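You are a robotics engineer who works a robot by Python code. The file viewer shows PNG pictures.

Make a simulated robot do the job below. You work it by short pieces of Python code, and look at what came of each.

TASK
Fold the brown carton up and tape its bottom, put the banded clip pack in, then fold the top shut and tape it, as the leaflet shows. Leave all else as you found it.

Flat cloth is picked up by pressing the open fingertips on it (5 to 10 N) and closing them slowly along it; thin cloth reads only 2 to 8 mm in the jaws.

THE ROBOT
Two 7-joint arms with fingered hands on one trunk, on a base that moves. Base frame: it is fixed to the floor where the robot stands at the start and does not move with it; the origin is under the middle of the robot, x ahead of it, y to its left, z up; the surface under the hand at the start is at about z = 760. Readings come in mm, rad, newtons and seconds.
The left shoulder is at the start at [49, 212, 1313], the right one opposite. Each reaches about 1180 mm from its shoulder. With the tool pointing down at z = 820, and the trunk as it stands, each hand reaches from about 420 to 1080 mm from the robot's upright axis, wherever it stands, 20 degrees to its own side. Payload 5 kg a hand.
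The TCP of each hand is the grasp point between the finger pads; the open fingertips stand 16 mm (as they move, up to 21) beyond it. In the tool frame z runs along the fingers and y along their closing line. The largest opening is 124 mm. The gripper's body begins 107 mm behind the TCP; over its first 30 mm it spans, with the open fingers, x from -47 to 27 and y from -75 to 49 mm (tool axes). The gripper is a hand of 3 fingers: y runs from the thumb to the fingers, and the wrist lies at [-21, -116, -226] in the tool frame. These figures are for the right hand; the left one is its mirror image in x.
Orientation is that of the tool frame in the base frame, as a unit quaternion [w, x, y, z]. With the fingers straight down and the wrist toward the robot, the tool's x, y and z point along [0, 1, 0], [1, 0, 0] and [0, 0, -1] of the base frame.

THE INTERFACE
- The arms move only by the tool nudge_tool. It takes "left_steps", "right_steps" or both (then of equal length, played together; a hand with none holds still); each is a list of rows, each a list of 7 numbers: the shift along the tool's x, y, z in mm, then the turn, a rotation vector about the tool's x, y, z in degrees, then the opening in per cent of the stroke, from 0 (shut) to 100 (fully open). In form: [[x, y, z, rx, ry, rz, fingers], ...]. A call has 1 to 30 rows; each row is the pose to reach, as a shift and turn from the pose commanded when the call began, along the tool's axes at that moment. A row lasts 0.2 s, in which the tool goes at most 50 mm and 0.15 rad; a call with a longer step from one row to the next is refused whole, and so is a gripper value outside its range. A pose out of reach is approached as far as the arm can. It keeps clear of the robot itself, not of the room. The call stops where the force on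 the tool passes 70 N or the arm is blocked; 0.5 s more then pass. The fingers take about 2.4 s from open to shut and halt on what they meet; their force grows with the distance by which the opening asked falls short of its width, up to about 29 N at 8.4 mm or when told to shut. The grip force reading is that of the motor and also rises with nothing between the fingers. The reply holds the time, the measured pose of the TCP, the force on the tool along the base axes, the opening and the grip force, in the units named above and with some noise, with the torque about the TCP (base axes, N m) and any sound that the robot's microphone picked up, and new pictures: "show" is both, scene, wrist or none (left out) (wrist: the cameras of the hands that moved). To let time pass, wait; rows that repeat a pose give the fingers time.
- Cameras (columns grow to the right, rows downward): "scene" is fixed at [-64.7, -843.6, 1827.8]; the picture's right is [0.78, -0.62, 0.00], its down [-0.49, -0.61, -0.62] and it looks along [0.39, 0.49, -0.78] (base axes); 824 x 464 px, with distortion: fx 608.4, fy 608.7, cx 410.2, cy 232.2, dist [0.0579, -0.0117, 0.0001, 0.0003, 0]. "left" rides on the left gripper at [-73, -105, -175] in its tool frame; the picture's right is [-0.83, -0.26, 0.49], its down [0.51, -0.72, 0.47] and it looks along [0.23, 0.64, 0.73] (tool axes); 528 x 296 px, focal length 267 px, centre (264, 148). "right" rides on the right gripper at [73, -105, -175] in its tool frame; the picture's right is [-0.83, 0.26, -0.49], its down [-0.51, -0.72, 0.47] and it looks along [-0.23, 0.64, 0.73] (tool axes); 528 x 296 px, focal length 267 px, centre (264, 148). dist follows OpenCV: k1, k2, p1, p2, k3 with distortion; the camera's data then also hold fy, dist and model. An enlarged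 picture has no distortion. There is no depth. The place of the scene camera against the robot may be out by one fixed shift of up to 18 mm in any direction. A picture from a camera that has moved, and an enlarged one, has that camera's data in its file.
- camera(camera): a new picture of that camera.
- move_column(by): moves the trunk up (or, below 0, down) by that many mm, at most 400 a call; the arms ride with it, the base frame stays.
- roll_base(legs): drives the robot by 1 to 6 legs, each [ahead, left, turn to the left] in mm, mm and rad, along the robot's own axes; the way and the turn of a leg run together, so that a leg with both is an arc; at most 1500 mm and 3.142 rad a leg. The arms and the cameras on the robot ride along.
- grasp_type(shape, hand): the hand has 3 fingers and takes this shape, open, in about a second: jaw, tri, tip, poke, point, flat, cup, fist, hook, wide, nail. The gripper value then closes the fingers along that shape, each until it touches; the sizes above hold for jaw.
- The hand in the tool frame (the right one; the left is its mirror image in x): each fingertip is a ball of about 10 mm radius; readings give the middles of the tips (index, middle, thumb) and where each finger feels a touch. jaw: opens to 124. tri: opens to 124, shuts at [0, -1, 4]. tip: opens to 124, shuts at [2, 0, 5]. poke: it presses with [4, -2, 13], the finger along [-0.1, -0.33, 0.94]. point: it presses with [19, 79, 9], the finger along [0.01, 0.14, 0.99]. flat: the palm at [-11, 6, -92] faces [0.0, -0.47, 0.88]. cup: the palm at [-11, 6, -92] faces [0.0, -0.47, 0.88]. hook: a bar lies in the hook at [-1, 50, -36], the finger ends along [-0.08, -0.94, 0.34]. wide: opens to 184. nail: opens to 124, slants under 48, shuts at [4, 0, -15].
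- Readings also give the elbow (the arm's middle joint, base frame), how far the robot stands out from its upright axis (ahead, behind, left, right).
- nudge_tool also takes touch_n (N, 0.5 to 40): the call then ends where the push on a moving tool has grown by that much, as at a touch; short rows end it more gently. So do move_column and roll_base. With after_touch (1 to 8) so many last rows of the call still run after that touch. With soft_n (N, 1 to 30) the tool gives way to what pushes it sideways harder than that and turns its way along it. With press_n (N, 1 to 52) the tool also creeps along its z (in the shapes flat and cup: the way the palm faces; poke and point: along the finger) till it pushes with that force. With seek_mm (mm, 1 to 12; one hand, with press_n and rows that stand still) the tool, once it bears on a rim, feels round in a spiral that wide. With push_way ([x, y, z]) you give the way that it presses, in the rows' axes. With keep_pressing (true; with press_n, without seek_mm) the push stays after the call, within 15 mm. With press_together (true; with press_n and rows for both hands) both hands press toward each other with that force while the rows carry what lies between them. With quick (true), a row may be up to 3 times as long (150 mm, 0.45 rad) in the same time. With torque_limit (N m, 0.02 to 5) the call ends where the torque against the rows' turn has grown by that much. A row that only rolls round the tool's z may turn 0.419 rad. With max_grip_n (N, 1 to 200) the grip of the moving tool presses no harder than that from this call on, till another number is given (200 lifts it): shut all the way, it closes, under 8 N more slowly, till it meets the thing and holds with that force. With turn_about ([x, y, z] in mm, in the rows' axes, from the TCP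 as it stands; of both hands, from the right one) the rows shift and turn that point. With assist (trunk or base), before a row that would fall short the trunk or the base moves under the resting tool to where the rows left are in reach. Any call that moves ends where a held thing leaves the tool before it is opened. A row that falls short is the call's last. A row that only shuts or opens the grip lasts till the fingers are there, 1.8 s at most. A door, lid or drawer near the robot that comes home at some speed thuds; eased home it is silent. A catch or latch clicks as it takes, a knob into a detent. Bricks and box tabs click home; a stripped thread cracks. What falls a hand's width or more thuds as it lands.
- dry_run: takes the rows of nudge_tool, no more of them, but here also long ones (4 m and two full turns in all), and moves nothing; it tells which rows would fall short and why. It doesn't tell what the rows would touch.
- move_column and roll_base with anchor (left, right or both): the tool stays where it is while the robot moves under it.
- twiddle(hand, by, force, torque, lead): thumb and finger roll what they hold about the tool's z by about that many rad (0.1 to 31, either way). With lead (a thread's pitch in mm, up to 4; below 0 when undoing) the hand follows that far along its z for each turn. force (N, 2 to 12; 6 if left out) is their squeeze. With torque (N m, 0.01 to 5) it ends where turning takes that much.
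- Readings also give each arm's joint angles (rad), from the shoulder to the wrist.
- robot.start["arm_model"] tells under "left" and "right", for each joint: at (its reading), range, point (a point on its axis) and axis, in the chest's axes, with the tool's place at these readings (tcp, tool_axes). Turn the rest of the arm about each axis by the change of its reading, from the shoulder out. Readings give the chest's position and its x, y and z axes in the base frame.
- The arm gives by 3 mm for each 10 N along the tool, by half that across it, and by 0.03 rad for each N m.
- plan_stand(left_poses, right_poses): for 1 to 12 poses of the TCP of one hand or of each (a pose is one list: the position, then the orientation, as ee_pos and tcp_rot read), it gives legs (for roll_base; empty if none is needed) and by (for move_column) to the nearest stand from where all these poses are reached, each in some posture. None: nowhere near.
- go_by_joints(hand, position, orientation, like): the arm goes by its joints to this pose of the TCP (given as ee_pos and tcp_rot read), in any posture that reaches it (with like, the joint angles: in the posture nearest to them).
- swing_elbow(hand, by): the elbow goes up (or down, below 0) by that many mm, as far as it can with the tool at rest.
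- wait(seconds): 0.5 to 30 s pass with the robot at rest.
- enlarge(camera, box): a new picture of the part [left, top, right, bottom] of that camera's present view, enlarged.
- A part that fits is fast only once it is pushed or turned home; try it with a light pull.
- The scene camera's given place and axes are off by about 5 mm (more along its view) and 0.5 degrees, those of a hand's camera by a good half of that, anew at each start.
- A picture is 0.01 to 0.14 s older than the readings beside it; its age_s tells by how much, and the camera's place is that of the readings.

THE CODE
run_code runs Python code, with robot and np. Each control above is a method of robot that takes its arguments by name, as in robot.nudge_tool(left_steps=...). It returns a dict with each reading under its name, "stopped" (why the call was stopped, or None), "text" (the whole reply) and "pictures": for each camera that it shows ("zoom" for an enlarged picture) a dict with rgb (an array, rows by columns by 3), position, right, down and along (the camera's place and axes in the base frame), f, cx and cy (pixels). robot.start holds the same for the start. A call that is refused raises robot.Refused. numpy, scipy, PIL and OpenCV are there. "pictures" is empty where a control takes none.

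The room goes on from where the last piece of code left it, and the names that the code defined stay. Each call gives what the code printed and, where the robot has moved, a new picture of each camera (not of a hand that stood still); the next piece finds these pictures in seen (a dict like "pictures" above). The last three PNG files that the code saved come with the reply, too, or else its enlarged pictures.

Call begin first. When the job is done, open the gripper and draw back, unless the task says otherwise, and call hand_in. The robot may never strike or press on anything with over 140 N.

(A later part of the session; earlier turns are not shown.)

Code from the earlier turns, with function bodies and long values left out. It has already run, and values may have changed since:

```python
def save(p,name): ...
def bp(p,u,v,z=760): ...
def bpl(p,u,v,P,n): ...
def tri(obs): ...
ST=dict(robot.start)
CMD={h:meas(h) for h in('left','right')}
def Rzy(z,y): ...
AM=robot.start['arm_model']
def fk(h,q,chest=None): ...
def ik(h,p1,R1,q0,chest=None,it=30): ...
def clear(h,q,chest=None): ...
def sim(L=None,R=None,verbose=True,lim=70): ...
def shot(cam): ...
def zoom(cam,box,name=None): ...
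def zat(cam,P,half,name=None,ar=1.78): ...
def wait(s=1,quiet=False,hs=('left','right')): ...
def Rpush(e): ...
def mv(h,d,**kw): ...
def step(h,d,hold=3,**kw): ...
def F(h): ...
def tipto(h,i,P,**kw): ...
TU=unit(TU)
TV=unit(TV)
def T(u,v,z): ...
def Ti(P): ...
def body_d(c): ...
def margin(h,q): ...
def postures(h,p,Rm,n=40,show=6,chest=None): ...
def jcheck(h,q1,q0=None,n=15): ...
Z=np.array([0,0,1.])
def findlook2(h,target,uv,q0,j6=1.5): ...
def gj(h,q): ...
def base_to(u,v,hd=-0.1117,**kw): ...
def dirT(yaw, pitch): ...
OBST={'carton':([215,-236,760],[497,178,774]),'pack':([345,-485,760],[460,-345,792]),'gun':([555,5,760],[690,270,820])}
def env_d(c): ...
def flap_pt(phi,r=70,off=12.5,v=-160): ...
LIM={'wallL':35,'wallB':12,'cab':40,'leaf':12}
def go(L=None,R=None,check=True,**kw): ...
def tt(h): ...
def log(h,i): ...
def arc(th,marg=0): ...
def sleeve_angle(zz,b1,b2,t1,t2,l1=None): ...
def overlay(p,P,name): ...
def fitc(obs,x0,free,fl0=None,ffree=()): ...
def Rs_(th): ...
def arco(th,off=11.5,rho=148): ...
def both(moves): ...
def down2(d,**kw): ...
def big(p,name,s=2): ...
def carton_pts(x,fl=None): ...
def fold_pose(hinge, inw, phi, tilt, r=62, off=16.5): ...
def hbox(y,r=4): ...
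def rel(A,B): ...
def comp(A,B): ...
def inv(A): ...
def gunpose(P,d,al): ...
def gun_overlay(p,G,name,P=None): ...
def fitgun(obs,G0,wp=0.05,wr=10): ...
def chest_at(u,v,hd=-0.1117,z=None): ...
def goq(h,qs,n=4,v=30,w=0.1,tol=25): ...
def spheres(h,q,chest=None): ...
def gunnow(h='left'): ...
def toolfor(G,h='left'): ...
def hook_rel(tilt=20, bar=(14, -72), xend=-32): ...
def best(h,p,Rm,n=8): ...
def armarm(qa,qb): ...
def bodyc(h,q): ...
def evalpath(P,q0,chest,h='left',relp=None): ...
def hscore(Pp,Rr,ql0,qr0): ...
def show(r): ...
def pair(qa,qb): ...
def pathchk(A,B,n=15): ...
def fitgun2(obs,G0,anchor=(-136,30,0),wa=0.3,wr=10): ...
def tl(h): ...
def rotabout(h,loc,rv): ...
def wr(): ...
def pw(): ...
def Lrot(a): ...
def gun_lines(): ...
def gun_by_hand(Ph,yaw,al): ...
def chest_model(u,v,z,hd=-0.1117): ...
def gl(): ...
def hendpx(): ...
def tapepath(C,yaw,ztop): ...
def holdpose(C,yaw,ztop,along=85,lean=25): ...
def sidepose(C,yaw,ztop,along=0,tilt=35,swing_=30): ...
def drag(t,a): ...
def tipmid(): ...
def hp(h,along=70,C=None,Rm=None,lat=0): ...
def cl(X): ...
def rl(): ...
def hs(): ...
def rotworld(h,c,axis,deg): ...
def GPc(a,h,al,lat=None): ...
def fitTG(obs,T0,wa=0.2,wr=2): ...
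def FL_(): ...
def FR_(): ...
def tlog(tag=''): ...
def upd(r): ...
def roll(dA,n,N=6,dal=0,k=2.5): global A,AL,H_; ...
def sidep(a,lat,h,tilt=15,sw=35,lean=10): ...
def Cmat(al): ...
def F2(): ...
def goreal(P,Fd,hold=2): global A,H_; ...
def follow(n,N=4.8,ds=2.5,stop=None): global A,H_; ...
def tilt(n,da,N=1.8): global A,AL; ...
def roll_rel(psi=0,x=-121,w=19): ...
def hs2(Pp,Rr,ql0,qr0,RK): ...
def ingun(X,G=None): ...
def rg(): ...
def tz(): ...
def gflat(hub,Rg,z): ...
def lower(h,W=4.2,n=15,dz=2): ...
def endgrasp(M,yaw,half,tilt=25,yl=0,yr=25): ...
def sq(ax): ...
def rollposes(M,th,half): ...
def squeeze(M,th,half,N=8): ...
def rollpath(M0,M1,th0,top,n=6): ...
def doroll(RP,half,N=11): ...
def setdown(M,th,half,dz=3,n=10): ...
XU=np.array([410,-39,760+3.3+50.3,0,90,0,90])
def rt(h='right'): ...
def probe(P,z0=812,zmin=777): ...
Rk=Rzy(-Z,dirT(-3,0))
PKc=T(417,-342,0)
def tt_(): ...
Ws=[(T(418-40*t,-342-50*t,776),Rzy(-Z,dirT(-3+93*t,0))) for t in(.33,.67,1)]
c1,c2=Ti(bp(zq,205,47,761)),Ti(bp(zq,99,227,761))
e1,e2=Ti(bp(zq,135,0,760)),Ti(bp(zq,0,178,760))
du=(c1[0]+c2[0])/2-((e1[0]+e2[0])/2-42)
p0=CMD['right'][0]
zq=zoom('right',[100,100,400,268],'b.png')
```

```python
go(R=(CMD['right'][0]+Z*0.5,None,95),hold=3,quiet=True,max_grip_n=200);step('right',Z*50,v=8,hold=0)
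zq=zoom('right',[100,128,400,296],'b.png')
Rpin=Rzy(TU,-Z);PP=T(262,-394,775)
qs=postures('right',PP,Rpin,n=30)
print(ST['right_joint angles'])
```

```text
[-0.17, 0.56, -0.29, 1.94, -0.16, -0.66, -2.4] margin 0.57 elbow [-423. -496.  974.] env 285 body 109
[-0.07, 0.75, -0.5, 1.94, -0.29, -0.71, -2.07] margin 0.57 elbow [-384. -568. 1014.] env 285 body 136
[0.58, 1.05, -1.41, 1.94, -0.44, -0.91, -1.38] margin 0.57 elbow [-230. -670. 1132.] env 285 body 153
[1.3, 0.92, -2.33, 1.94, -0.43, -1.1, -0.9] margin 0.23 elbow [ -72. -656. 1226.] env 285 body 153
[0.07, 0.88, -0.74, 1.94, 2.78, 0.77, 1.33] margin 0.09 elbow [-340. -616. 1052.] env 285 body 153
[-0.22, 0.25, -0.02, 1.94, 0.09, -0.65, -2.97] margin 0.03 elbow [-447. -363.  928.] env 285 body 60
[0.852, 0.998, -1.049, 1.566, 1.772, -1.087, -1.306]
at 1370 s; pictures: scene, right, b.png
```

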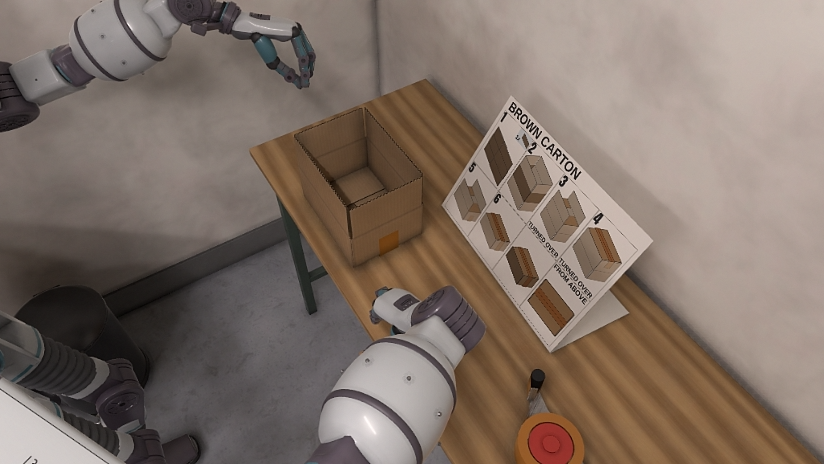

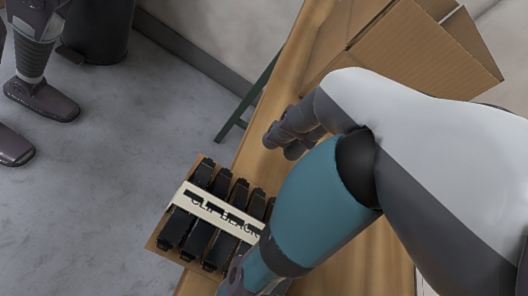

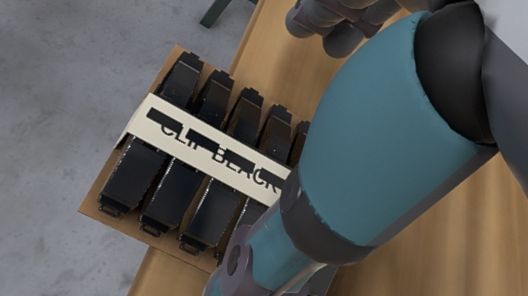

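```python
for nm,u,v,z in(('card nl',176,44,761),('card nr',79,211,761),('band nl',148,93,790),('band nr',127,131,790),('edge',258,0,760),('edge',128,296,760)): print(nm,Ti(bp(zq,u,v,z)).round(1))
def placeR(th,e): t=np.radians(th);return Rzy(e*np.sin(t)-Z*np.cos(t),-e*np.cos(t)-Z*np.sin(t))
CB=T(410,-39,767)
for sg in(1,-1):
    print('e',sg)
    postures('right',CB+TV*sg*30+Z*80,placeR(50,TV*sg),n=25,show=3);postures('right',CB+TV*sg*10+Z*300,placeR(25,TV*sg),n=25,show=2)
```

```text
card nl [ 235.9 -337.1  761. ]
card nr [ 235.1 -440.2  761. ]
band nl [ 234.4 -387.8  790. ]
band nr [ 234.6 -408.9  790. ]
edge [ 270.  -271.2  760. ]
edge [ 271.8 -462.8  760. ]
e 1
[1.03, 0.36, -1.16, 1.41, -2.07, 1.41, -0.68] margin 0.6 elbow [  43. -444. 1097.] env 164 body 200
[0.96, 0.33, -1.04, 1.41, 0.99, -1.47, 2.42] margin 0.53 elbow [  30. -428. 1072.] env 164 body 180
[1.69, 0.29, -2.21, 1.41, 1.81, -0.74, 2.56] margin 0.36 elbow [ 147. -426. 1341.] env 164 body 270
[2.14, 0.13, -2.31, 1.52, -1.13, 1.17, -0.47] margin 0.25 elbow [ 135. -349. 1550.] env 264 body 248
[2.21, 0.06, -2.43, 1.52, 2.14, -1.08, 2.62] margin 0.14 elbow [ 129. -318. 1577.] env 264 body 245
e -1
[1.32, 0.11, -1.58, 1.07, 1.12, -1.54, -0.56] margin 0.47 elbow [ 135. -329. 1191.] env 166 body 219
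[1.62, 0.01, -2.17, 1.07, 1.68, -1.2, -0.5] margin 0.39 elbow [ 172. -293. 1312.] env 166 body 246
[1.62, 0.01, -2.16, 1.07, -1.48, 1.2, 2.65] margin 0.36 elbow [ 171. -294. 1310.] env 166 body 246
[1.96, 0.27, -2.07, 1.42, 2.02, -1.02, -0.6] margin 0.5 elbow [ 142. -414. 1473.] env 285 body 262
[1.43, 0.32, -1.26, 1.43, 1.38, -1.56, -0.53] margin 0.45 elbow [ 130. -433. 1257.] env 285 body 259
at 1370 s; pictures: none, as the robot has not moved
```

```python
PP=T(252.5,-399,774.5)
qpre,e=ik('right',PP-TU*70+Z*10,Rpin,[0.1,0.85,-0.7,2.0,-0.35,-0.75,-1.8],it=60);print(qpre.round(2),e,bodyc('right',qpre))
qmid,e=ik('right',T(200,-420,900),Rpin,qpre,it=60);print(qmid.round(2),e)
OBST['pack']=([235,-441,760],[366,-336,790])
jcheck('right',qmid);jcheck('right',qpre,qmid)
```

```text
[-0.12  0.94 -0.67  2.07 -0.5  -0.79 -1.72] 0.009507863389030891 99.71116292537076
[-0.09  1.14 -0.6   2.29 -0.28 -0.9  -1.76] 0.015660585067024096
{'table': (-7, 'tip', np.float64(0.14)), 'gun': (67, 'tip', np.float64(0.21)), 'pack': (-11, 'tip', np.float64(0.07))}
tcp(uvz) [[296.0, -392.0, 827.0], [268.0, -421.0, 781.0], [248.0, -446.0, 755.0], [236.0, -463.0, 750.0], [229.0, -471.0, 764.0], [223.0, -466.0, 795.0], [215.0, -449.0, 841.0], [200.0, -420.0, 900.0]]
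{'table': (64, 'tip', np.float64(0.5)), 'pack': (21, 'tip', np.float64(0.36))}
tcp(uvz) [[200.0, -420.0, 900.0], [199.0, -419.0, 884.0], [198.0, -418.0, 868.0], [196.0, -415.0, 851.0], [194.0, -412.0, 835.0], [191.0, -409.0, 818.0], [187.0, -404.0, 801.0], [182.0, -399.0, 784.0]]
at 1370 s; pictures: none, as the robot has not moved
```

```python
import time, inspect
print(OBST, LIM)
p=shot('scene');save(p,'s.png')
```

```text
{'gun': ([340, -880, 760], [500, -540, 825]), 'carton': ([322, -162, 760], [498, 84, 952]), 'pack': ([235, -441, 760], [366, -336, 790])} {'wallL': 35, 'wallB': 12, 'cab': 40, 'leaf': 12}
at 1370 s; pictures: s.png
```

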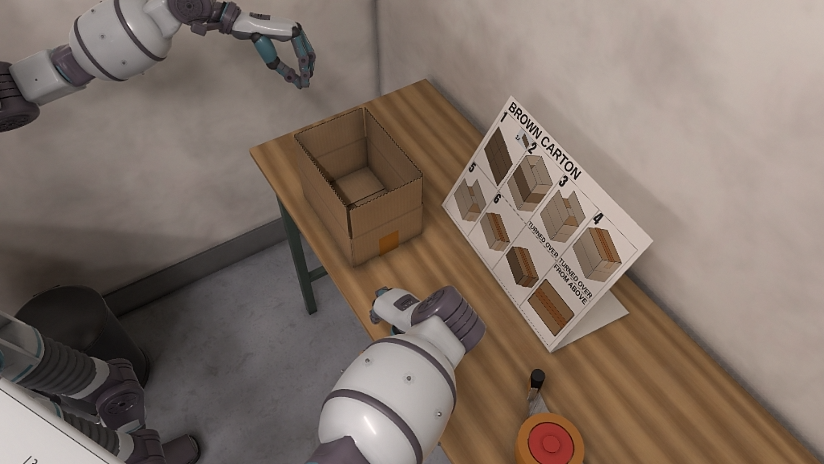

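```python
z=zoom('scene',[430,85,670,360],'leaf.png')
```

```text
at 1370 s; pictures: leaf.png
```

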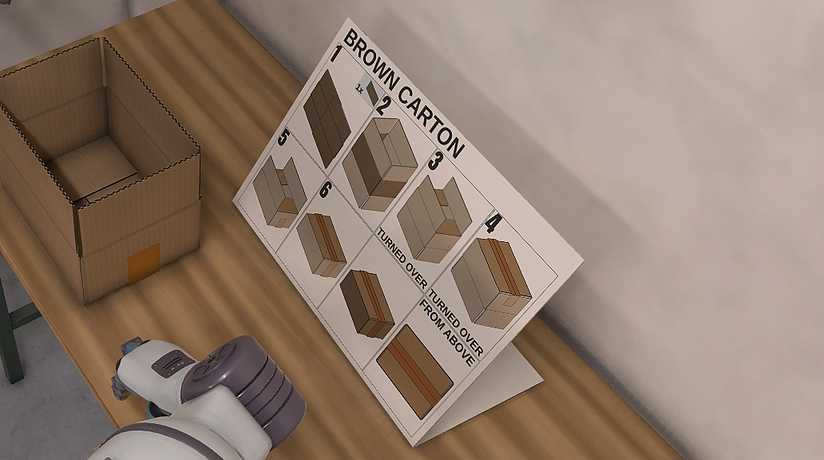

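```python
r=mv('right',[0,0,150],v=25)
Rpin=Rzy(TU,-Z)
qmid=[-0.09,1.14,-0.6,2.29,-0.28,-0.9,-1.76]
for P in [T(200,-420,1000),T(200,-440,960),T(180,-440,1000)]:
    q,e=ik('right',P,Rpin,qmid);print(q.round(2),e,margin('right',q),bodyc('right',q))
    jcheck('right',q)
    q0=np.array(ST['right_joint angles']);print([round(bodyc('right',q0+(q-q0)*t)) for t in np.linspace(0,1,8)])
```

```text
right p [ 249.8 -422.8  977.3] z [-0. -0. -1.] y [ 0.12  0.99 -0.  ] F [-0.4 -0.4  0. ] T [-0.02, 0.0, 0.02] w 116.2 g 0.1 err [-0.3 -0.3  0.8] touch None
[-0.06  1.3  -0.52  2.47 -0.11 -1.02 -1.76] 0.0027828718369729433 0.04253985927998727 126.96777892410702
{'table': (71, 'tip', np.float64(0.5)), 'gun': (102, 'tip', np.float64(0.36)), 'pack': (29, 'tip', np.float64(0.5))}
tcp(uvz) [[296.0, -393.0, 978.0], [276.0, -424.0, 922.0], [260.0, -452.0, 889.0], [248.0, -472.0, 877.0], [239.0, -481.0, 885.0], [230.0, -475.0, 910.0], [218.0, -454.0, 949.0], [200.0, -420.0, 1000.0]]
[369, 344, 319, 287, 258, 216, 169, 127]
[-0.11  1.29 -0.53  2.39 -0.19 -0.93 -1.71] 0.13566468833080825 0.12536639654025983 143.54740106358102
{'table': (49, 'tip', np.float64(0.5)), 'gun': (89, 'tip', np.float64(0.36)), 'pack': (11, 'tip', np.float64(0.5))}
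tcp(uvz) [[296.0, -393.0, 978.0], [278.0, -429.0, 915.0], [263.0, -463.0, 876.0], [251.0, -488.0, 859.0], [242.0, -500.0, 862.0], [232.0, -496.0, 882.0], [219.0, -476.0, 916.0], [200.0, -440.0, 960.0]]
[369, 346, 323, 293, 266, 227, 183, 144]
[ 0.51  1.48 -1.22  2.45 -0.27 -0.96 -1.46] 20.762532573671482 0.06772713129048746 144.14944569719992
{'table': (68, 'tip', np.float64(0.5)), 'gun': (103, 'tip', np.float64(0.5)), 'pack': (41, 'tip', np.float64(0.43))}
tcp(uvz) [[296.0, -393.0, 978.0], [277.0, -443.0, 923.0], [262.0, -487.0, 892.0], [251.0, -517.0, 883.0], [242.0, -529.0, 893.0], [232.0, -519.0, 915.0], [215.0, -490.0, 948.0], [189.0, -445.0, 989.0]]
[369, 350, 329, 301, 274, 226, 182, 144]
at 1371 s; pictures: scene, right
```

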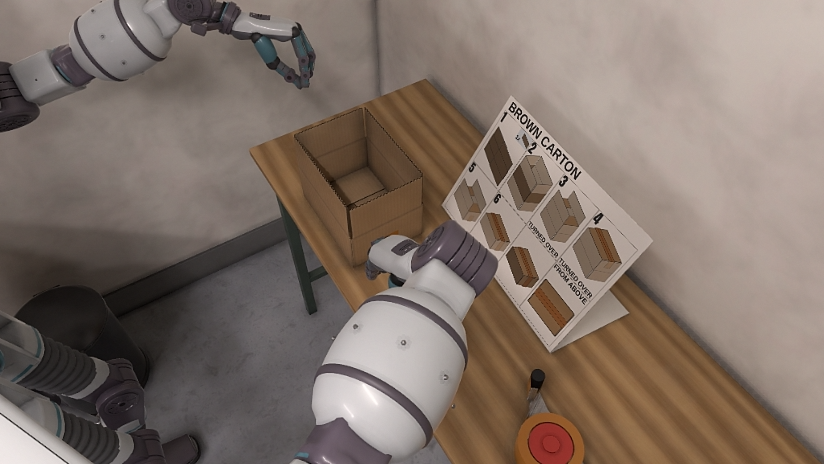

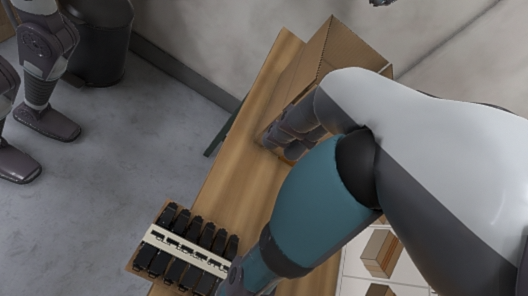

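```python
q0=np.array(ST['right_joint angles']);q1,e=ik('right',T(220,-420,930),Rpin,qmid);print(q1.round(2),e)
Qp=[]
for t in np.linspace(0,1,9)[1:]:
    q=q0+(q1-q0)*t;p,Rm,_,_=fk('right',q);p=p.copy();p[2]=max(p[2],930 if t==1 else 950)
    q,e=ik('right',p,Rm,q);Qp.append(q);c=clear('right',q)
    print(q.round(2),round(e,1),Ti(p).round(),round(margin('right',q),2),round(bodyc('right',q)),{k:round(x[0]) for k,x in c.items() if x[0]<120})
```

```text
[-0.03  1.16 -0.59  2.32 -0.19 -0.93 -1.8 ] 0.003297883662578053
[ 0.9   1.12 -0.93  1.84  1.6  -1.22 -1.19] 0.0 [ 286. -417.  950.] 0.68 349 {}
[ 0.81  1.16 -0.86  1.95  1.39 -1.24 -1.26] 0.0 [ 277. -440.  950.] 0.56 331 {'pack': 119}
[ 0.7   1.19 -0.79  2.06  1.18 -1.24 -1.35] 0.0 [ 270. -457.  950.] 0.45 305 {'pack': 107}
[ 0.57  1.21 -0.73  2.15  0.96 -1.21 -1.45] 0.0 [ 265. -468.  950.] 0.36 279 {'pack': 97}
[ 0.44  1.23 -0.68  2.23  0.72 -1.16 -1.55] 0.0 [ 258. -469.  950.] 0.28 254 {'pack': 89}
[ 0.29  1.24 -0.64  2.3   0.46 -1.1  -1.64] 0.2 [ 250. -462.  950.] 0.22 216 {'table': 120, 'pack': 84}
[ 0.13  1.23 -0.61  2.34  0.16 -1.03 -1.72] 0.0 [ 238. -445.  950.] 0.18 176 {'table': 118, 'pack': 82}
[-0.03  1.16 -0.59  2.32 -0.19 -0.93 -1.8 ] 0.0 [ 220. -420.  930.] 0.2 139 {'table': 101, 'pack': 60}
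at 1371 s; pictures: none, as the robot has not moved
```

```python
goq('right',Qp,n=1)
PP=T(252.5,-399,774.5)
W=[(T(185,-405,900),Rpin,55),(PP-75*TU+[0,0,40],Rpin,55)]
sim(R=W)
```

```text
right q [0.016, 1.187, -0.654, 2.316, -0.201, -0.941, -1.756] elbow [-271. -731. 1172.] tcp [ 218.4 -419.9  927.3]
right rows 6 err 0.0 q [-0.09  1.02 -0.72  2.15 -0.47 -0.86 -1.68] elbow [-385. -651. 1104.] {'pack': (38, 'tip', 3)}
at 1385 s; pictures: scene, right
```

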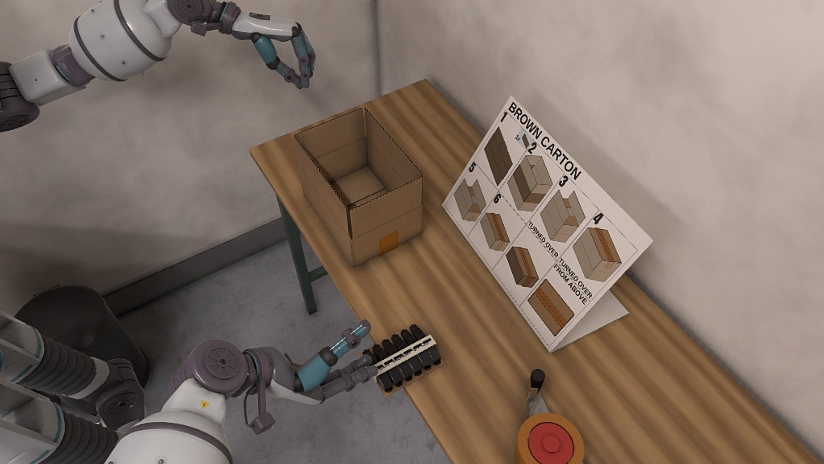

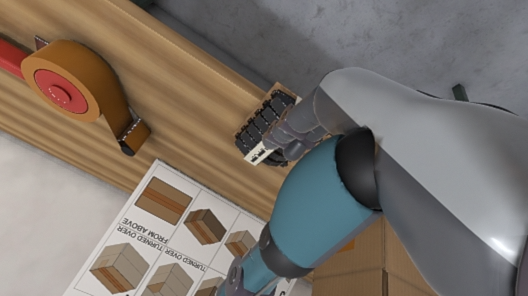

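```python
W=[(T(175,-405,900),Rpin,55),(PP-80*TU+[0,0,40],Rpin,55),(PP-70*TU,Rpin,55)]
r=go(R=W,v=20,hold=2);rt()
z=zat('scene',T(260,-395,775),60,'z1.png')
```

```text
right p [ 138.3 -417.2  775.9] z [ 0.99 -0.12 -0.  ] y [-0.    0.01 -1.  ] F [ 0.43 -0.25 -0.54] T [-0.02, 0.0, -0.01] w 68.4 g 0.0 err [ 1.4 -0.3  1.4] touch None
w 68.4 g 0.0 F [ 0.5 -0.2 -0.5] T [-0.02, 0.0, -0.01] tips [[189.0, -407.0, 732.0], [188.0, -384.0, 733.0], [188.0, -400.0, 820.0]] touch []
at 1388 s; pictures: scene, right, z1.png
```

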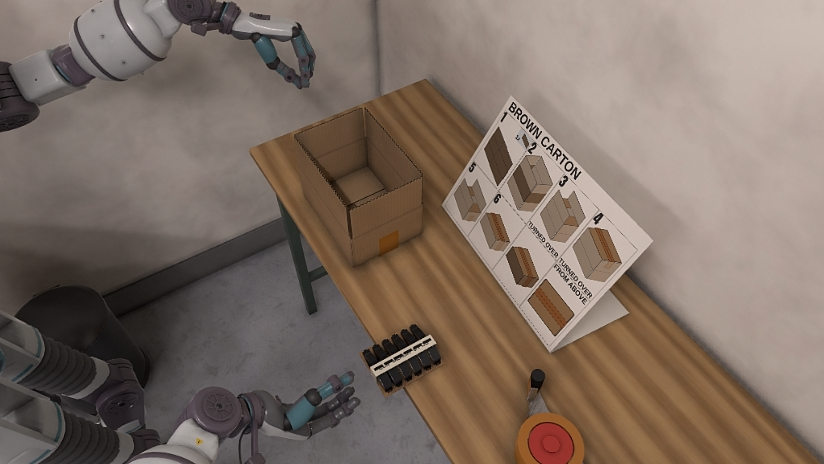

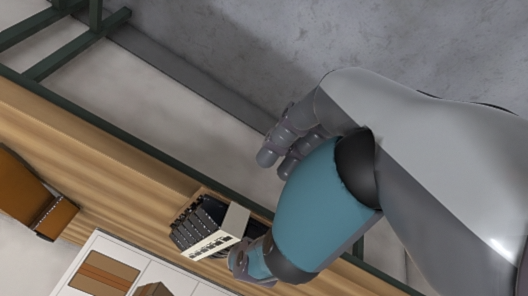

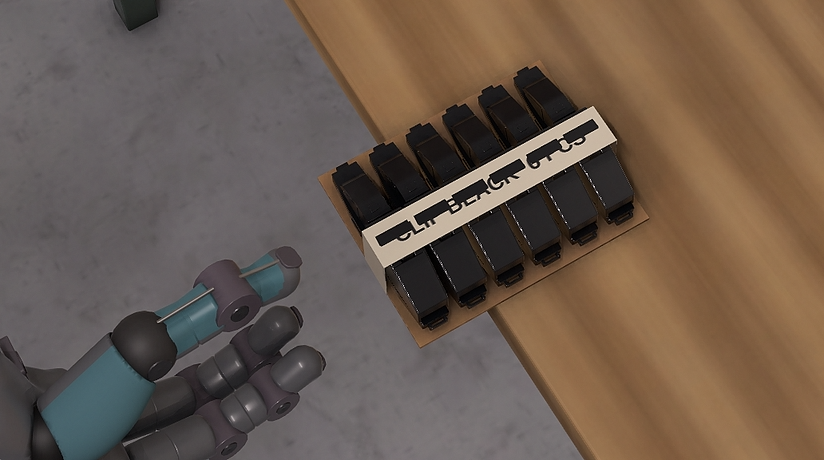

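```python
zs=z
zw=zoom('right',[150,165,310,285],'z2.png')
for nm,(u,v,zz) in dict(cardNL=(319,179,761),cardNR=(421,348,761),cardFR=(649,217,761),bandNL=(362,231,789),bandNR=(386,268,789),bandFL=(592,106,789),bandFR=(617,141,789),edge1=(380,140,760),edge2=(496,313,760),edge3=(585,445,760)).items(): print(nm,Ti(bp(zs,u,v,zz)).round(1))
```

```text
cardNL [ 237.6 -339.6  761. ]
cardNR [ 236.1 -442.4  761. ]
cardFR [ 365.8 -442.9  761. ]
bandNL [ 236.4 -387.8  789. ]
bandNR [ 236.7 -410.3  789. ]
bandFL [ 366.3 -389.   789. ]
bandFR [ 366.2 -411.7  789. ]
edge1 [ 274.4 -336.2  760. ]
edge2 [ 275.8 -445.7  760. ]
edge3 [ 277.  -522.5  760. ]
at 1388 s; pictures: z2.png
```

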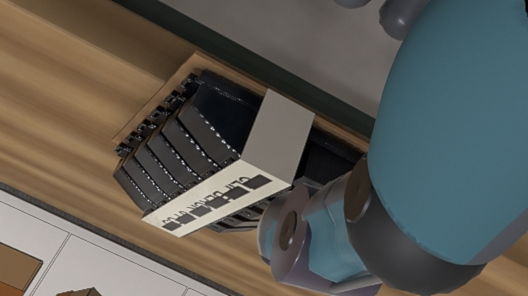

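```python
for nm,a,b in [('topR',(386,268),(241,157)),('topL',(362,231),(292,184)),('cardNR',(421,348),(196,52))]:
    X,res=tri([(zs,*a),(zw,*b)]);print(nm,Ti(X).round(1),res)
print(Ti(bpl(zw,268,88,T(236,0,0),TU)).round(1),Ti(bpl(zw,315,113,T(236,0,0),TU)).round(1))
```

```text
topR [ 237.4 -409.5  785.8] [0.6, 0.6]
topL [ 237.  -387.5  786.5] [0.7, 0.7]
cardNR [ 236.8 -441.5  757.5] [0.4, 0.4]
[ 236.  -410.6  756.8] [ 236.  -388.8  756.8]
at 1388 s; pictures: none, as the robot has not moved
```

```python
PP=T(250.5,-398.5,772.5)
r=go(R=(PP-25*TU,Rpin,55),v=15,hold=1,quiet=True)
r=go(R=(PP,Rpin,55),v=5,hold=3,touch_n=5);rt()
r=go(R=(PP,Rpin,34),hold=4,quiet=True);rt()
z=zoom('right',[150,130,370,290],'z2.png')
```

```text
right p [ 205.6 -424.2  772.1] z [ 0.99 -0.12 -0.  ] y [-0.    0.01 -1.  ] F [ 0.05 -0.26 -0.21] T [0.04, -0.02, 0.06] w 68.4 g 0.1 err [ 1.1 -0.3 -0.4] touch None
w 68.4 g 0.1 F [ 0.1 -0.3 -0.2] T [0.04, -0.02, 0.06] tips [[257.0, -406.0, 728.0], [256.0, -383.0, 729.0], [256.0, -399.0, 817.0]] touch []
w 41.4 g 0.1 F [-0.2  0.1  0.1] T [-0.02, -0.01, 0.0] tips [[256.0, -407.0, 743.0], [256.0, -384.0, 740.0], [254.0, -398.0, 804.0]] touch []
at 1393 s; pictures: scene, right, z2.png
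```

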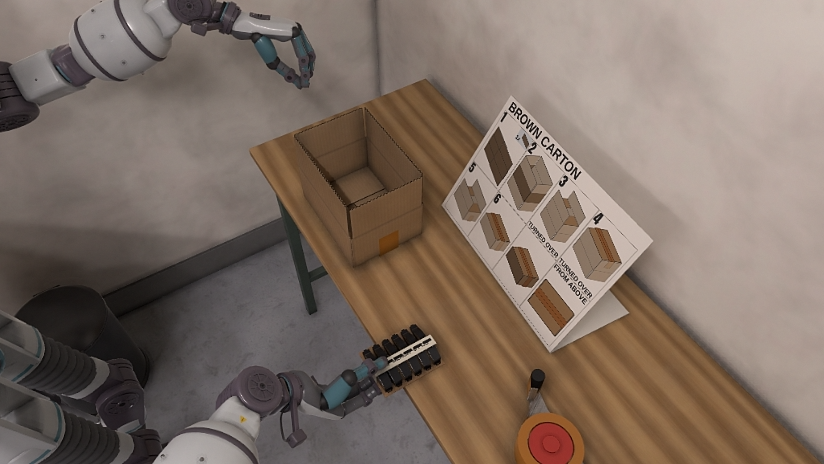

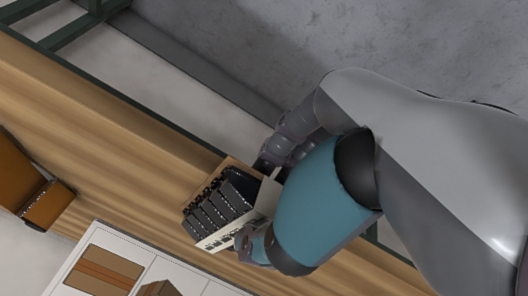

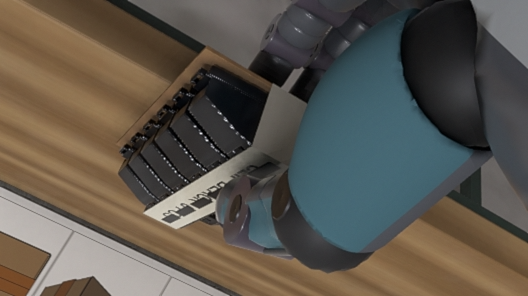

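```python
r=go(R=(PP+[0,0,1.5],Rpin,26),hold=3,quiet=True,max_grip_n=18);rt()
r=go(R=(None,None,0),hold=5,quiet=True,max_grip_n=18);rt()
r=mv('right',[0,0,12],v=3,hold=3);rt()
z=zoom('right',[150,130,370,290],'z2.png')
```

```text
w 30.1 g 0.1 F [ 0.  -0.4  0.3] T [0.02, -0.01, -0.03] tips [[257.0, -407.0, 746.0], [256.0, -383.0, 747.0], [255.0, -399.0, 801.0]] touch []
w 24.3 g 17.8 F [ 0.1 -0.1  0.3] T [0.05, 0.01, -0.02] tips [[256.0, -408.0, 753.0], [256.0, -382.0, 753.0], [254.0, -399.0, 796.0]] touch [[256.0, -407.0, 760.0], [256.0, -383.0, 759.0], [253.0, -399.0, 788.0]]
right p [ 204.5 -423.3  784.9] z [ 0.99 -0.11  0.  ] y [ 0. -0. -1.] F [-0.27 -0.1  -0.42] T [-0.01, 0.05, 0.06] w 24.3 g 18.4 err [-0.   0.6 -1.1] touch [[208.4, -433.6, 770.8], [210.8, -407.8, 771.5], [207.1, -422.8, 800.8]]
w 24.3 g 18.4 F [-0.3 -0.1 -0.4] T [-0.01, 0.05, 0.06] tips [[256.0, -407.0, 765.0], [256.0, -382.0, 765.0], [254.0, -398.0, 808.0]] touch [[255.0, -408.0, 771.0], [255.0, -382.0, 772.0], [253.0, -397.0, 801.0]]
at 1397 s; pictures: scene, right, z2.png
```

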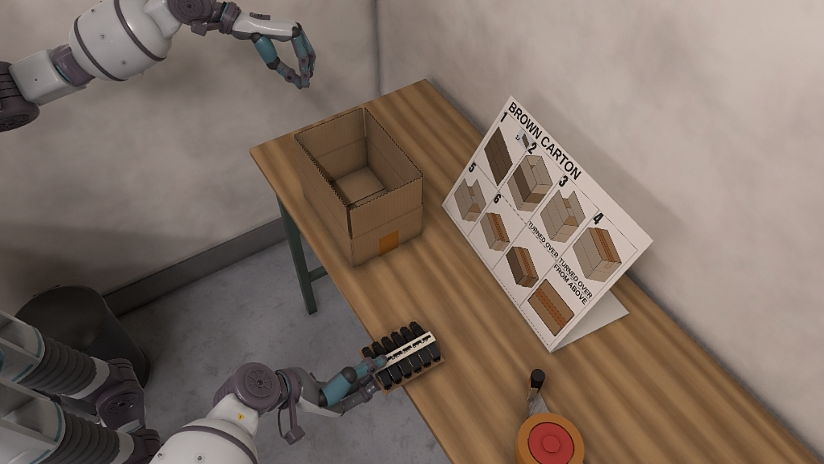

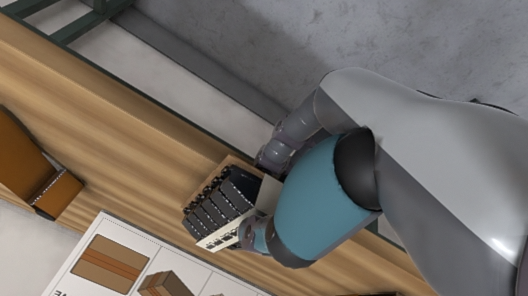

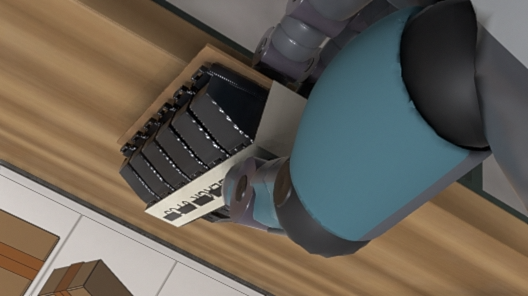

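```python
r=go(R=[(CMD['right'][0]+[0,0,40],),(T(300,-398,880),)],v=10,hold=2);rt()
print(AM['right']['range'])
def placeP(th,e,lead,z0=767,uc=410):
    Rm=placeR(th,e);loc=np.array([-8,14.5,116.])
    return (T(uc,-39,z0)+e*lead-Rm@loc,Rm)
for e,nm in((TV,'+v'),(-TV,'-v')):
    for th in(25,50):
        P=placeP(th,e,110);print(nm,th,Ti(P[0]).round());postures('right',*P,n=25,show=3)
```

```text
right p [ 255.2 -427.5  879.8] z [ 0.99 -0.12  0.  ] y [ 0. -0. -1.] F [ 0.3   0.17 -1.34] T [-0.03, 0.04, -0.01] w 24.3 g 17.4 err [ 1.4  1.5 -0.2] touch [[258.8, -437.6, 866.0], [262.4, -412.5, 866.3], [257.9, -427.8, 896.6]]
w 24.3 g 17.4 F [ 0.3  0.2 -1.3] T [-0.03, 0.04, -0.01] tips [[307.0, -405.0, 860.0], [307.0, -380.0, 860.0], [304.0, -397.0, 903.0]] touch [[306.0, -406.0, 866.0], [307.0, -381.0, 866.0], [304.0, -396.0, 897.0]]
[[-1.15192, 2.96706], [-0.40143, 2.56563], [-2.56563, 2.56563], [0.03491, 2.51327], [-2.86234, 2.86234], [-2.00713, 2.00713], [-3.00197, 3.00197]]
+v 25 [418.  35. 878.]
[1.54, 0.12, -1.87, 1.25, -1.72, 1.41, -0.39] margin 0.52 elbow [ 161. -340. 1285.] env 212 body 246
[1.28, 0.14, -1.44, 1.25, -2.09, 1.68, -0.49] margin 0.33 elbow [ 126. -345. 1179.] env 212 body 215
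[1.22, 0.13, -1.34, 1.25, 0.96, -1.74, 2.62] margin 0.27 elbow [ 116. -339. 1156.] env 212 body 204
+v 50 [418.  -9. 853.]
[1.07, 0.37, -1.2, 1.39, -2.03, 1.38, -0.68] margin 0.63 elbow [  52. -445. 1111.] env 170 body 207
[0.87, 0.25, -0.85, 1.39, 0.85, -1.58, 2.33] margin 0.43 elbow [  14. -393. 1041.] env 170 body 144
[1.69, 0.29, -2.2, 1.39, -1.31, 0.75, -0.61] margin 0.37 elbow [ 146. -424. 1342.] env 170 body 269
-v 25 [ 402. -113.  878.]
[1.45, 0.42, -1.7, 1.37, 1.51, -1.13, -0.62] margin 0.82 elbow [ 110. -473. 1256.] env 181 body 269
[1.16, 0.39, -1.23, 1.37, -1.95, 1.41, 2.45] margin 0.55 elbow [  71. -457. 1148.] env 181 body 229
[1.11, 0.37, -1.14, 1.37, 1.12, -1.47, -0.72] margin 0.54 elbow [  62. -448. 1127.] env 181 body 216
-v 50 [402. -69. 853.]
[1.5, 0.09, -1.9, 1.11, 1.41, -1.36, -0.48] margin 0.49 elbow [ 158. -326. 1262.] env 173 body 240
[1.24, 0.12, -1.43, 1.11, 0.99, -1.62, -0.58] margin 0.38 elbow [ 120. -332. 1162.] env 173 body 205
[1.36, 0.12, -1.65, 1.11, -1.95, 1.51, 2.62] margin 0.38 elbow [ 139. -336. 1207.] env 173 body 225
at 1400 s; pictures: scene, right
```

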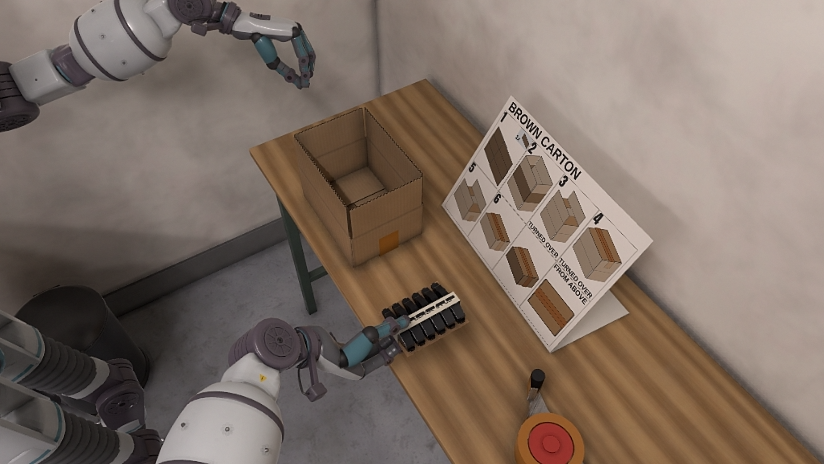

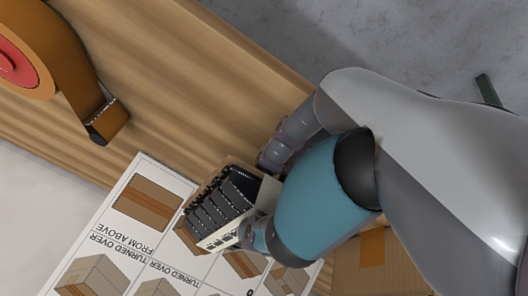

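```python
PKc=np.array([[x,y,z] for x in(-59.5,43.5) for y in(-14.5,14.5) for z in(-14,116)])
def packpts(P): return P[0]+PKc@P[1].T
def packclear(P):
    best={}
    for c in packpts(P):
        for k,d in env_d(c).items(): best[k]=min(best.get(k,1e9),d)
    return {k:round(x) for k,x in best.items() if x<120}
OBST.pop('pack',None)
e=-TV
Pa=(T(402,-60,1090),placeR(25,e))
qa,er=ik('right',*Pa,[1.3,0.3,-1.4,1.5,1.3,-1.3,-0.7]);print(qa.round(2),er)
q0=np.array(ST['right_joint angles']);ql=np.array(ST['left_joint angles'])
Qp=[]
for t in np.linspace(0,1,11)[1:]:
    q=q0+(qa-q0)*t;p,Rm,_,_=fk('right',q)
    c=clear('right',q)
    print(q.round(2),Ti(p).round(),Ti(Rm[:,2]).round(2),round(margin('right',q),2),round(bodyc('right',q)),{k:round(x[0]) for k,x in c.items() if x[0]<120},packclear((p,Rm)),pair(ql,q))
```

```text
[ 1.49  0.36 -1.31  1.47  1.44 -1.55 -0.51] 0.006744116224634136
[ 0.35  0.94 -0.82  2.04  0.02 -0.97 -1.75] [ 329. -388.  862.] [ 0.98 -0.15 -0.1 ] 0.48 186 {'table': 44} {'table': 69, 'gun': 95} (514, 'tip', 'wrist')
[ 0.48  0.87 -0.87  1.97  0.18 -1.03 -1.61] [ 355. -367.  851.] [ 0.94 -0.27 -0.22] 0.54 198 {'table': 40} {'table': 37, 'leaf': 104, 'gun': 98} (474, 'tip', 'wrist')
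[ 0.6   0.81 -0.93  1.91  0.33 -1.1  -1.47] [ 379. -337.  847.] [ 0.87 -0.34 -0.36] 0.6 212 {'table': 52, 'carton': 90} {'table': 15, 'leaf': 78, 'carton': 117} (432, 'tip', 'wrist')
[ 0.73  0.75 -0.98  1.85  0.49 -1.16 -1.34] [ 398. -300.  853.] [ 0.77 -0.39 -0.5 ] 0.67 227 {'table': 61, 'carton': 42} {'table': 4, 'leaf': 63, 'carton': 85} (383, 'tip', 'palm')
[ 0.85  0.68 -1.03  1.78  0.65 -1.22 -1.2 ] [ 412. -258.  869.] [ 0.67 -0.4  -0.63] 0.73 247 {'table': 78, 'carton': -5} {'table': 8, 'leaf': 58, 'carton': 49} (327, 'tip', 'knuckle')
[ 0.98  0.62 -1.09  1.72  0.81 -1.29 -1.06] [ 421. -215.  896.] [ 0.54 -0.4  -0.74] 0.72 252 {'table': 107, 'carton': -30} {'table': 25, 'leaf': 66, 'carton': 12} (270, 'tip', 'knuckle')
[ 1.11  0.55 -1.14  1.66  0.97 -1.35 -0.92] [ 425. -172.  932.] [ 0.41 -0.4  -0.82] 0.65 253 {'carton': -11} {'table': 57, 'leaf': 86, 'carton': 4} (219, 'tip', 'knuckle')
[ 1.23  0.49 -1.2   1.59  1.13 -1.42 -0.79] [ 423. -131.  978.] [ 0.27 -0.4  -0.88] 0.59 258 {'carton': 0} {'table': 101, 'leaf': 117, 'carton': 10} (179, 'tip', 'knuckle')
[ 1.36  0.42 -1.25  1.53  1.28 -1.48 -0.65] [ 415.  -94. 1031.] [ 0.14 -0.41 -0.9 ] 0.53 264 {'carton': 54} {'carton': 0} (160, 'tip', 'knuckle')
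[ 1.49  0.36 -1.31  1.47  1.44 -1.55 -0.51] [ 402.  -60. 1090.] [-0.   -0.42 -0.91] 0.46 267 {'carton': 114} {'carton': 27} (136, 'knuckle', 'knuckle')
at 1400 s; pictures: none, as the robot has not moved
```

```python
Pa=(T(402,-70,1105),placeR(25,e));qa,er=ik('right',*Pa,[1.45,0.3,-1.5,1.5,1.4,-1.3,-0.6])
ts=[0,.25,.6,1];us=[300,345,380,402];vs=[-398,-380,-280,-70];zs_=[880,960,1085,1105]
Qp=[]
for t in np.linspace(0,1,11)[1:]:
    q=q0+(qa-q0)*t;_,Rm,_,_=fk('right',q);p=T(np.interp(t,ts,us),np.interp(t,ts,vs),np.interp(t,ts,zs_))
    q,er=ik('right',p,Rm,q);Qp.append(q)
    c=clear('right',q)
    print(q.round(2),round(er,1),Ti(p).round(),round(margin('right',q),2),round(bodyc('right',q)),{k:round(x[0]) for k,x in c.items() if x[0]<120},packclear((p,Rm)),pair(ql,q))
sim(L=(T(300,260,1000),CMD['left'][1]))
print(Ti(ST['left_elbow']).round(),clear('left',ql))
```

```text
[ 0.37  1.01 -0.8   2.15  0.1  -1.02 -1.75] 0.0 [ 318. -391.  912.] 0.37 192 {'table': 95} {'table': 118, 'gun': 107} (518, 'cam', 'wrist')
[ 0.53  1.01 -0.84  2.16  0.33 -1.12 -1.62] 0.0 [ 336. -384.  944.] 0.36 211 {} {'gun': 114} (489, 'tip', 'knuckle')
[ 0.7   0.99 -0.87  2.15  0.55 -1.22 -1.48] 0.0 [ 350. -366.  978.] 0.36 230 {} {} (450, 'tip', 'knuckle')
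[ 0.87  0.94 -0.91  2.12  0.75 -1.32 -1.33] 0.0 [ 360. -337. 1014.] 0.39 250 {'carton': 109} {} (410, 'tip', 'knuckle')
[ 1.03  0.89 -0.96  2.06  0.94 -1.4  -1.18] 0.0 [ 370. -309. 1049.] 0.45 271 {'carton': 119} {} (379, 'tip', 'knuckle')
[ 1.18  0.83 -1.02  1.98  1.11 -1.46 -1.05] 0.0 [ 380. -280. 1085.] 0.53 291 {} {} (357, 'tip', 'knuckle')
[ 1.29  0.73 -1.11  1.88  1.22 -1.48 -0.89] 0.3 [ 386. -228. 1090.] 0.52 303 {} {'carton': 95} (309, 'knuckle', 'knuckle')
[ 1.4   0.63 -1.21  1.76  1.32 -1.49 -0.74] 0.0 [ 391. -175. 1095.] 0.52 298 {'carton': 117} {'carton': 58} (255, 'knuckle', 'knuckle')
[ 1.5   0.52 -1.32  1.63  1.43 -1.49 -0.62] 0.0 [ 397. -122. 1100.] 0.52 287 {} {'carton': 32} (202, 'knuckle', 'knuckle')
[ 1.58  0.39 -1.42  1.48  1.54 -1.48 -0.51] 0.2 [ 402.  -70. 1105.] 0.53 277 {} {'carton': 42} (151, 'knuckle', 'knuckle')
left rows 6 err 0.0 q [ 0.05  0.81  0.14  2.    1.28 -0.93 -0.03] elbow [-207.  505. 1046.] {'wallL': (42, 'elbow', 5)}
[-148.  423. 1013.] {'wallL': (np.float64(99.70385404632441), 'elbow'), 'wallB': (np.float64(352.6091782155957), 'knuckle'), 'table': (np.float64(221.67719150944708), 'tip'), 'leaf': (np.float64(377.3876755305008), 'tip'), 'cab': (np.float64(323.75764147174345), 'upper'), 'gun': (np.float64(712.6928806483224), 'tip'), 'carton': (np.float64(81.0386339242494), 'tip')}
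at 1400 s; pictures: none, as the robot has not moved
```

```python
Ql=sim(L=(T(370,225,1000),CMD['left'][1]))['left'][-1]
for th in(25,40,50,55):
    P=placeP(th,e,110);q,er=ik('right',*P,qa);print(th,q.round(2),pair(Ql,q))
r=go(L=(T(370,225,1000),CMD['left'][1]),v=20)
r=goq('right',Qp,n=1,v=20,w=0.07);rt()
```

```text
left rows 3 err 0.0 q [ 0.27  0.74 -0.03  1.89  1.18 -0.96  0.01] elbow [-135.  469. 1030.] {'wallL': (68, 'elbow', 2)}
25 [ 1.35  0.42 -1.53  1.37  1.39 -1.23 -0.64] (221, 'tip', 'knuckle')
40 [ 1.4   0.25 -1.65  1.24  1.3  -1.37 -0.53] (189, 'tip', 'palm')
50 [ 1.41  0.11 -1.73  1.11  1.26 -1.46 -0.5 ] (146, 'knuckle', 'wrist')
55 [ 1.4   0.04 -1.77  1.03  1.25 -1.5  -0.5 ] (118, 'tip', 'wrist')
left p [391.6 183.8 998.6] z [ 0.13 -0.45 -0.88] y [ 0.89 -0.34  0.31] F [-0.4 -0.2 -0.2] T [-0.04, -0.02, -0.03] w 0.2 g 28.4 err [-1.2  1.5 -1.4] touch None
right q [1.587, 0.394, -1.426, 1.48, 1.55, -1.47, -0.506] elbow [ 180. -446. 1322.] tcp [ 402.2  -69.4 1102.5]
w 24.0 g 17.7 F [-0.7  0.1 -1.1] T [0.04, 0.01, 0.01] tips [[393.0, -54.0, 1090.0], [417.0, -53.0, 1089.0], [401.0, -92.0, 1110.0]] touch [[393.0, -59.0, 1092.0], [417.0, -59.0, 1092.0], [401.0, -86.0, 1106.0]]
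at 1421 s; pictures: scene, right, left
```

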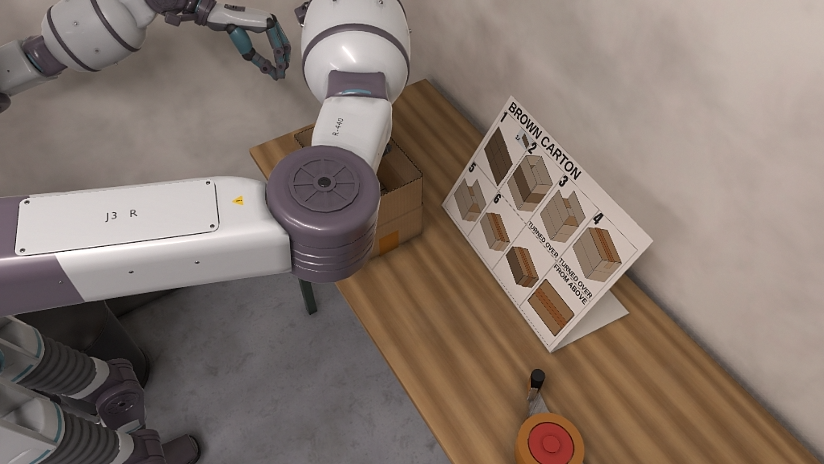

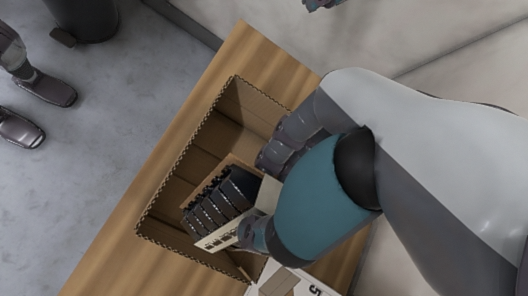

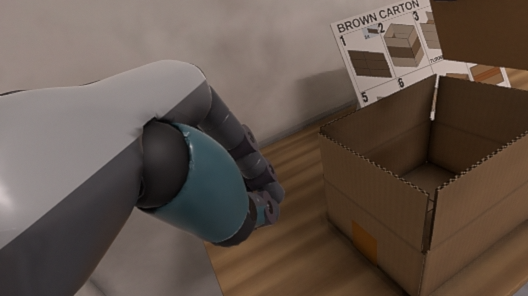

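```python
pl=shot('left');pr=shot('right')
overlay(pl,carton_pts(XU),'o1.png');overlay(pr,carton_pts(XU),'o2.png')
def incl(P,q=None):
    # clearance to inner walls for points below flap tops
    pts=[('pack',c,0) for c in packpts(P)]
    if q is not None: pts+=[(n,c,r) for n,c,r in spheres('right',q) if n not in('upper','elbow')]
    best={}
    for n,c,r in pts:
        u,v,zz=Ti(c)
        dz=max(zz-950,0)
        for k,d in dict(near=u-328,far=492-u,right=v+157,left=79-v).items():
            dd=(np.hypot(d,dz) if d>0 else (dz if dz>0 else d))-r
            if k not in best or dd<best[k][0]: best[k]=(round(dd),n)
        if n=='pack': best['floor']=(min(best.get('floor',(1e9,))[0],round(zz-767)),n)
    return best
q=np.array(ST['right_joint angles']);WP=[]
for th,lead,z0 in[(25,85,980),(25,85,930),(28,88,880),(36,96,830),(46,104,795),(52,108,777),(52,108,767)]:
    P=placeP(th,e,lead,z0);WP.append(P);q,er=ik('right',*P,q);print(th,Ti(P[0]).round(),q.round(2),incl(P,q))
```

```text
25 [ 402.  -88. 1091.] [ 1.57  0.43 -1.43  1.49  1.54 -1.46 -0.52] {'near': (43, 'pack'), 'far': (43, 'pack'), 'right': (43, 'pack'), 'left': (187, 'tip'), 'floor': (213, 'pack')}
25 [ 402.  -88. 1041.] [ 1.52  0.42 -1.46  1.48  1.5  -1.41 -0.54] {'near': (30, 'pack'), 'far': (30, 'pack'), 'right': (7, 'pack'), 'left': (145, 'knuckle'), 'floor': (163, 'pack')}
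28 [402. -85. 989.] [ 1.48  0.39 -1.51  1.44  1.44 -1.38 -0.54] {'near': (30, 'pack'), 'far': (30, 'pack'), 'right': (4, 'pack'), 'left': (96, 'knuckle'), 'floor': (113, 'pack')}
36 [402. -79. 932.] [ 1.46  0.3  -1.6   1.34  1.36 -1.41 -0.51] {'near': (30, 'pack'), 'far': (30, 'pack'), 'right': (-1, 'pack'), 'left': (45, 'knuckle'), 'floor': (63, 'pack')}
46 [402. -70. 886.] [ 1.44  0.17 -1.69  1.2   1.3  -1.46 -0.49] {'near': (30, 'pack'), 'far': (30, 'pack'), 'right': (-6, 'pack'), 'left': (26, 'knuckle'), 'floor': (28, 'pack')}
52 [402. -65. 860.] [ 1.42  0.09 -1.74  1.09  1.26 -1.49 -0.5 ] {'near': (30, 'pack'), 'far': (30, 'pack'), 'right': (-8, 'pack'), 'left': (18, 'palm'), 'floor': (10, 'pack')}
52 [402. -65. 850.] [ 1.41  0.08 -1.75  1.07  1.26 -1.48 -0.5 ] {'near': (30, 'pack'), 'far': (30, 'pack'), 'right': (-8, 'pack'), 'left': (18, 'palm'), 'floor': (0, 'pack')}
at 1421 s; pictures: o1.png, o2.png
```

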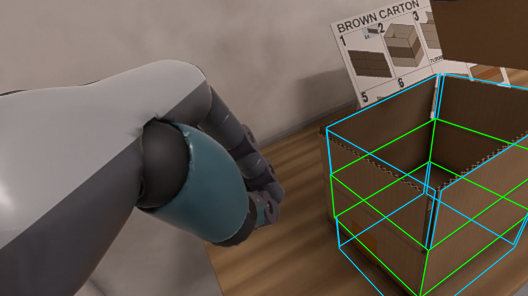

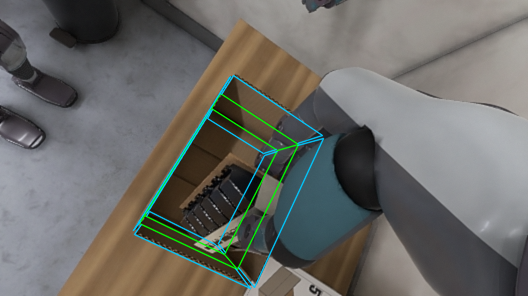

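```python
q=np.array(ST['right_joint angles']);WP=[]
for th,lead,z0 in[(25,65,980),(25,65,930),(28,70,880),(34,78,830),(40,85,795),(42,86,780)]:
    P=placeP(th,e,lead,z0);WP.append(P);q,er=ik('right',*P,q);print(th,Ti(P[0]).round(),q.round(2),incl(P,q))
r=go(R=WP[:3],v=6,w=0.04,touch_n=4,hold=2);rt()
```

```text
25 [ 402.  -68. 1091.] [ 1.58  0.39 -1.43  1.47  1.54 -1.46 -0.51] {'near': (43, 'pack'), 'far': (43, 'pack'), 'right': (50, 'pack'), 'left': (172, 'tip'), 'floor': (213, 'pack')}
25 [ 402.  -68. 1041.] [ 1.52  0.39 -1.46  1.46  1.5  -1.41 -0.52] {'near': (30, 'pack'), 'far': (30, 'pack'), 'right': (27, 'pack'), 'left': (135, 'knuckle'), 'floor': (163, 'pack')}
28 [402. -67. 989.] [ 1.49  0.36 -1.51  1.42  1.44 -1.38 -0.52] {'near': (30, 'pack'), 'far': (30, 'pack'), 'right': (22, 'pack'), 'left': (85, 'knuckle'), 'floor': (113, 'pack')}
34 [402. -64. 934.] [ 1.45  0.29 -1.58  1.34  1.38 -1.39 -0.51] {'near': (31, 'pack'), 'far': (30, 'pack'), 'right': (16, 'pack'), 'left': (35, 'knuckle'), 'floor': (63, 'pack')}
40 [402. -61. 893.] [ 1.43  0.21 -1.65  1.24  1.32 -1.4  -0.5 ] {'near': (30, 'pack'), 'far': (30, 'pack'), 'right': (11, 'pack'), 'left': (20, 'knuckle'), 'floor': (28, 'pack')}
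42 [402. -58. 876.] [ 1.42  0.18 -1.67  1.2   1.31 -1.41 -0.51] {'near': (30, 'pack'), 'far': (30, 'pack'), 'right': (10, 'pack'), 'left': (17, 'knuckle'), 'floor': (13, 'pack')}
right p [ 391.8 -111.4  988.9] z [-0.05 -0.46 -0.89] y [ 0.1   0.88 -0.46] F [ 0.38 -0.09 -0.84] T [0.02, -0.04, 0.0] w 24.0 g 17.7 err [-0.2  0.3 -0.3] touch [[384.1, -100.0, 978.1], [408.4, -102.9, 978.3], [388.6, -126.6, 992.8]]
w 24.0 g 17.7 F [ 0.4 -0.  -0.8] T [0.02, -0.04, 0.0] tips [[393.0, -52.0, 975.0], [417.0, -52.0, 975.0], [401.0, -90.0, 997.0]] touch [[393.0, -57.0, 978.0], [417.0, -57.0, 978.0], [400.0, -82.0, 993.0]]
at 1426 s; pictures: scene, right
```

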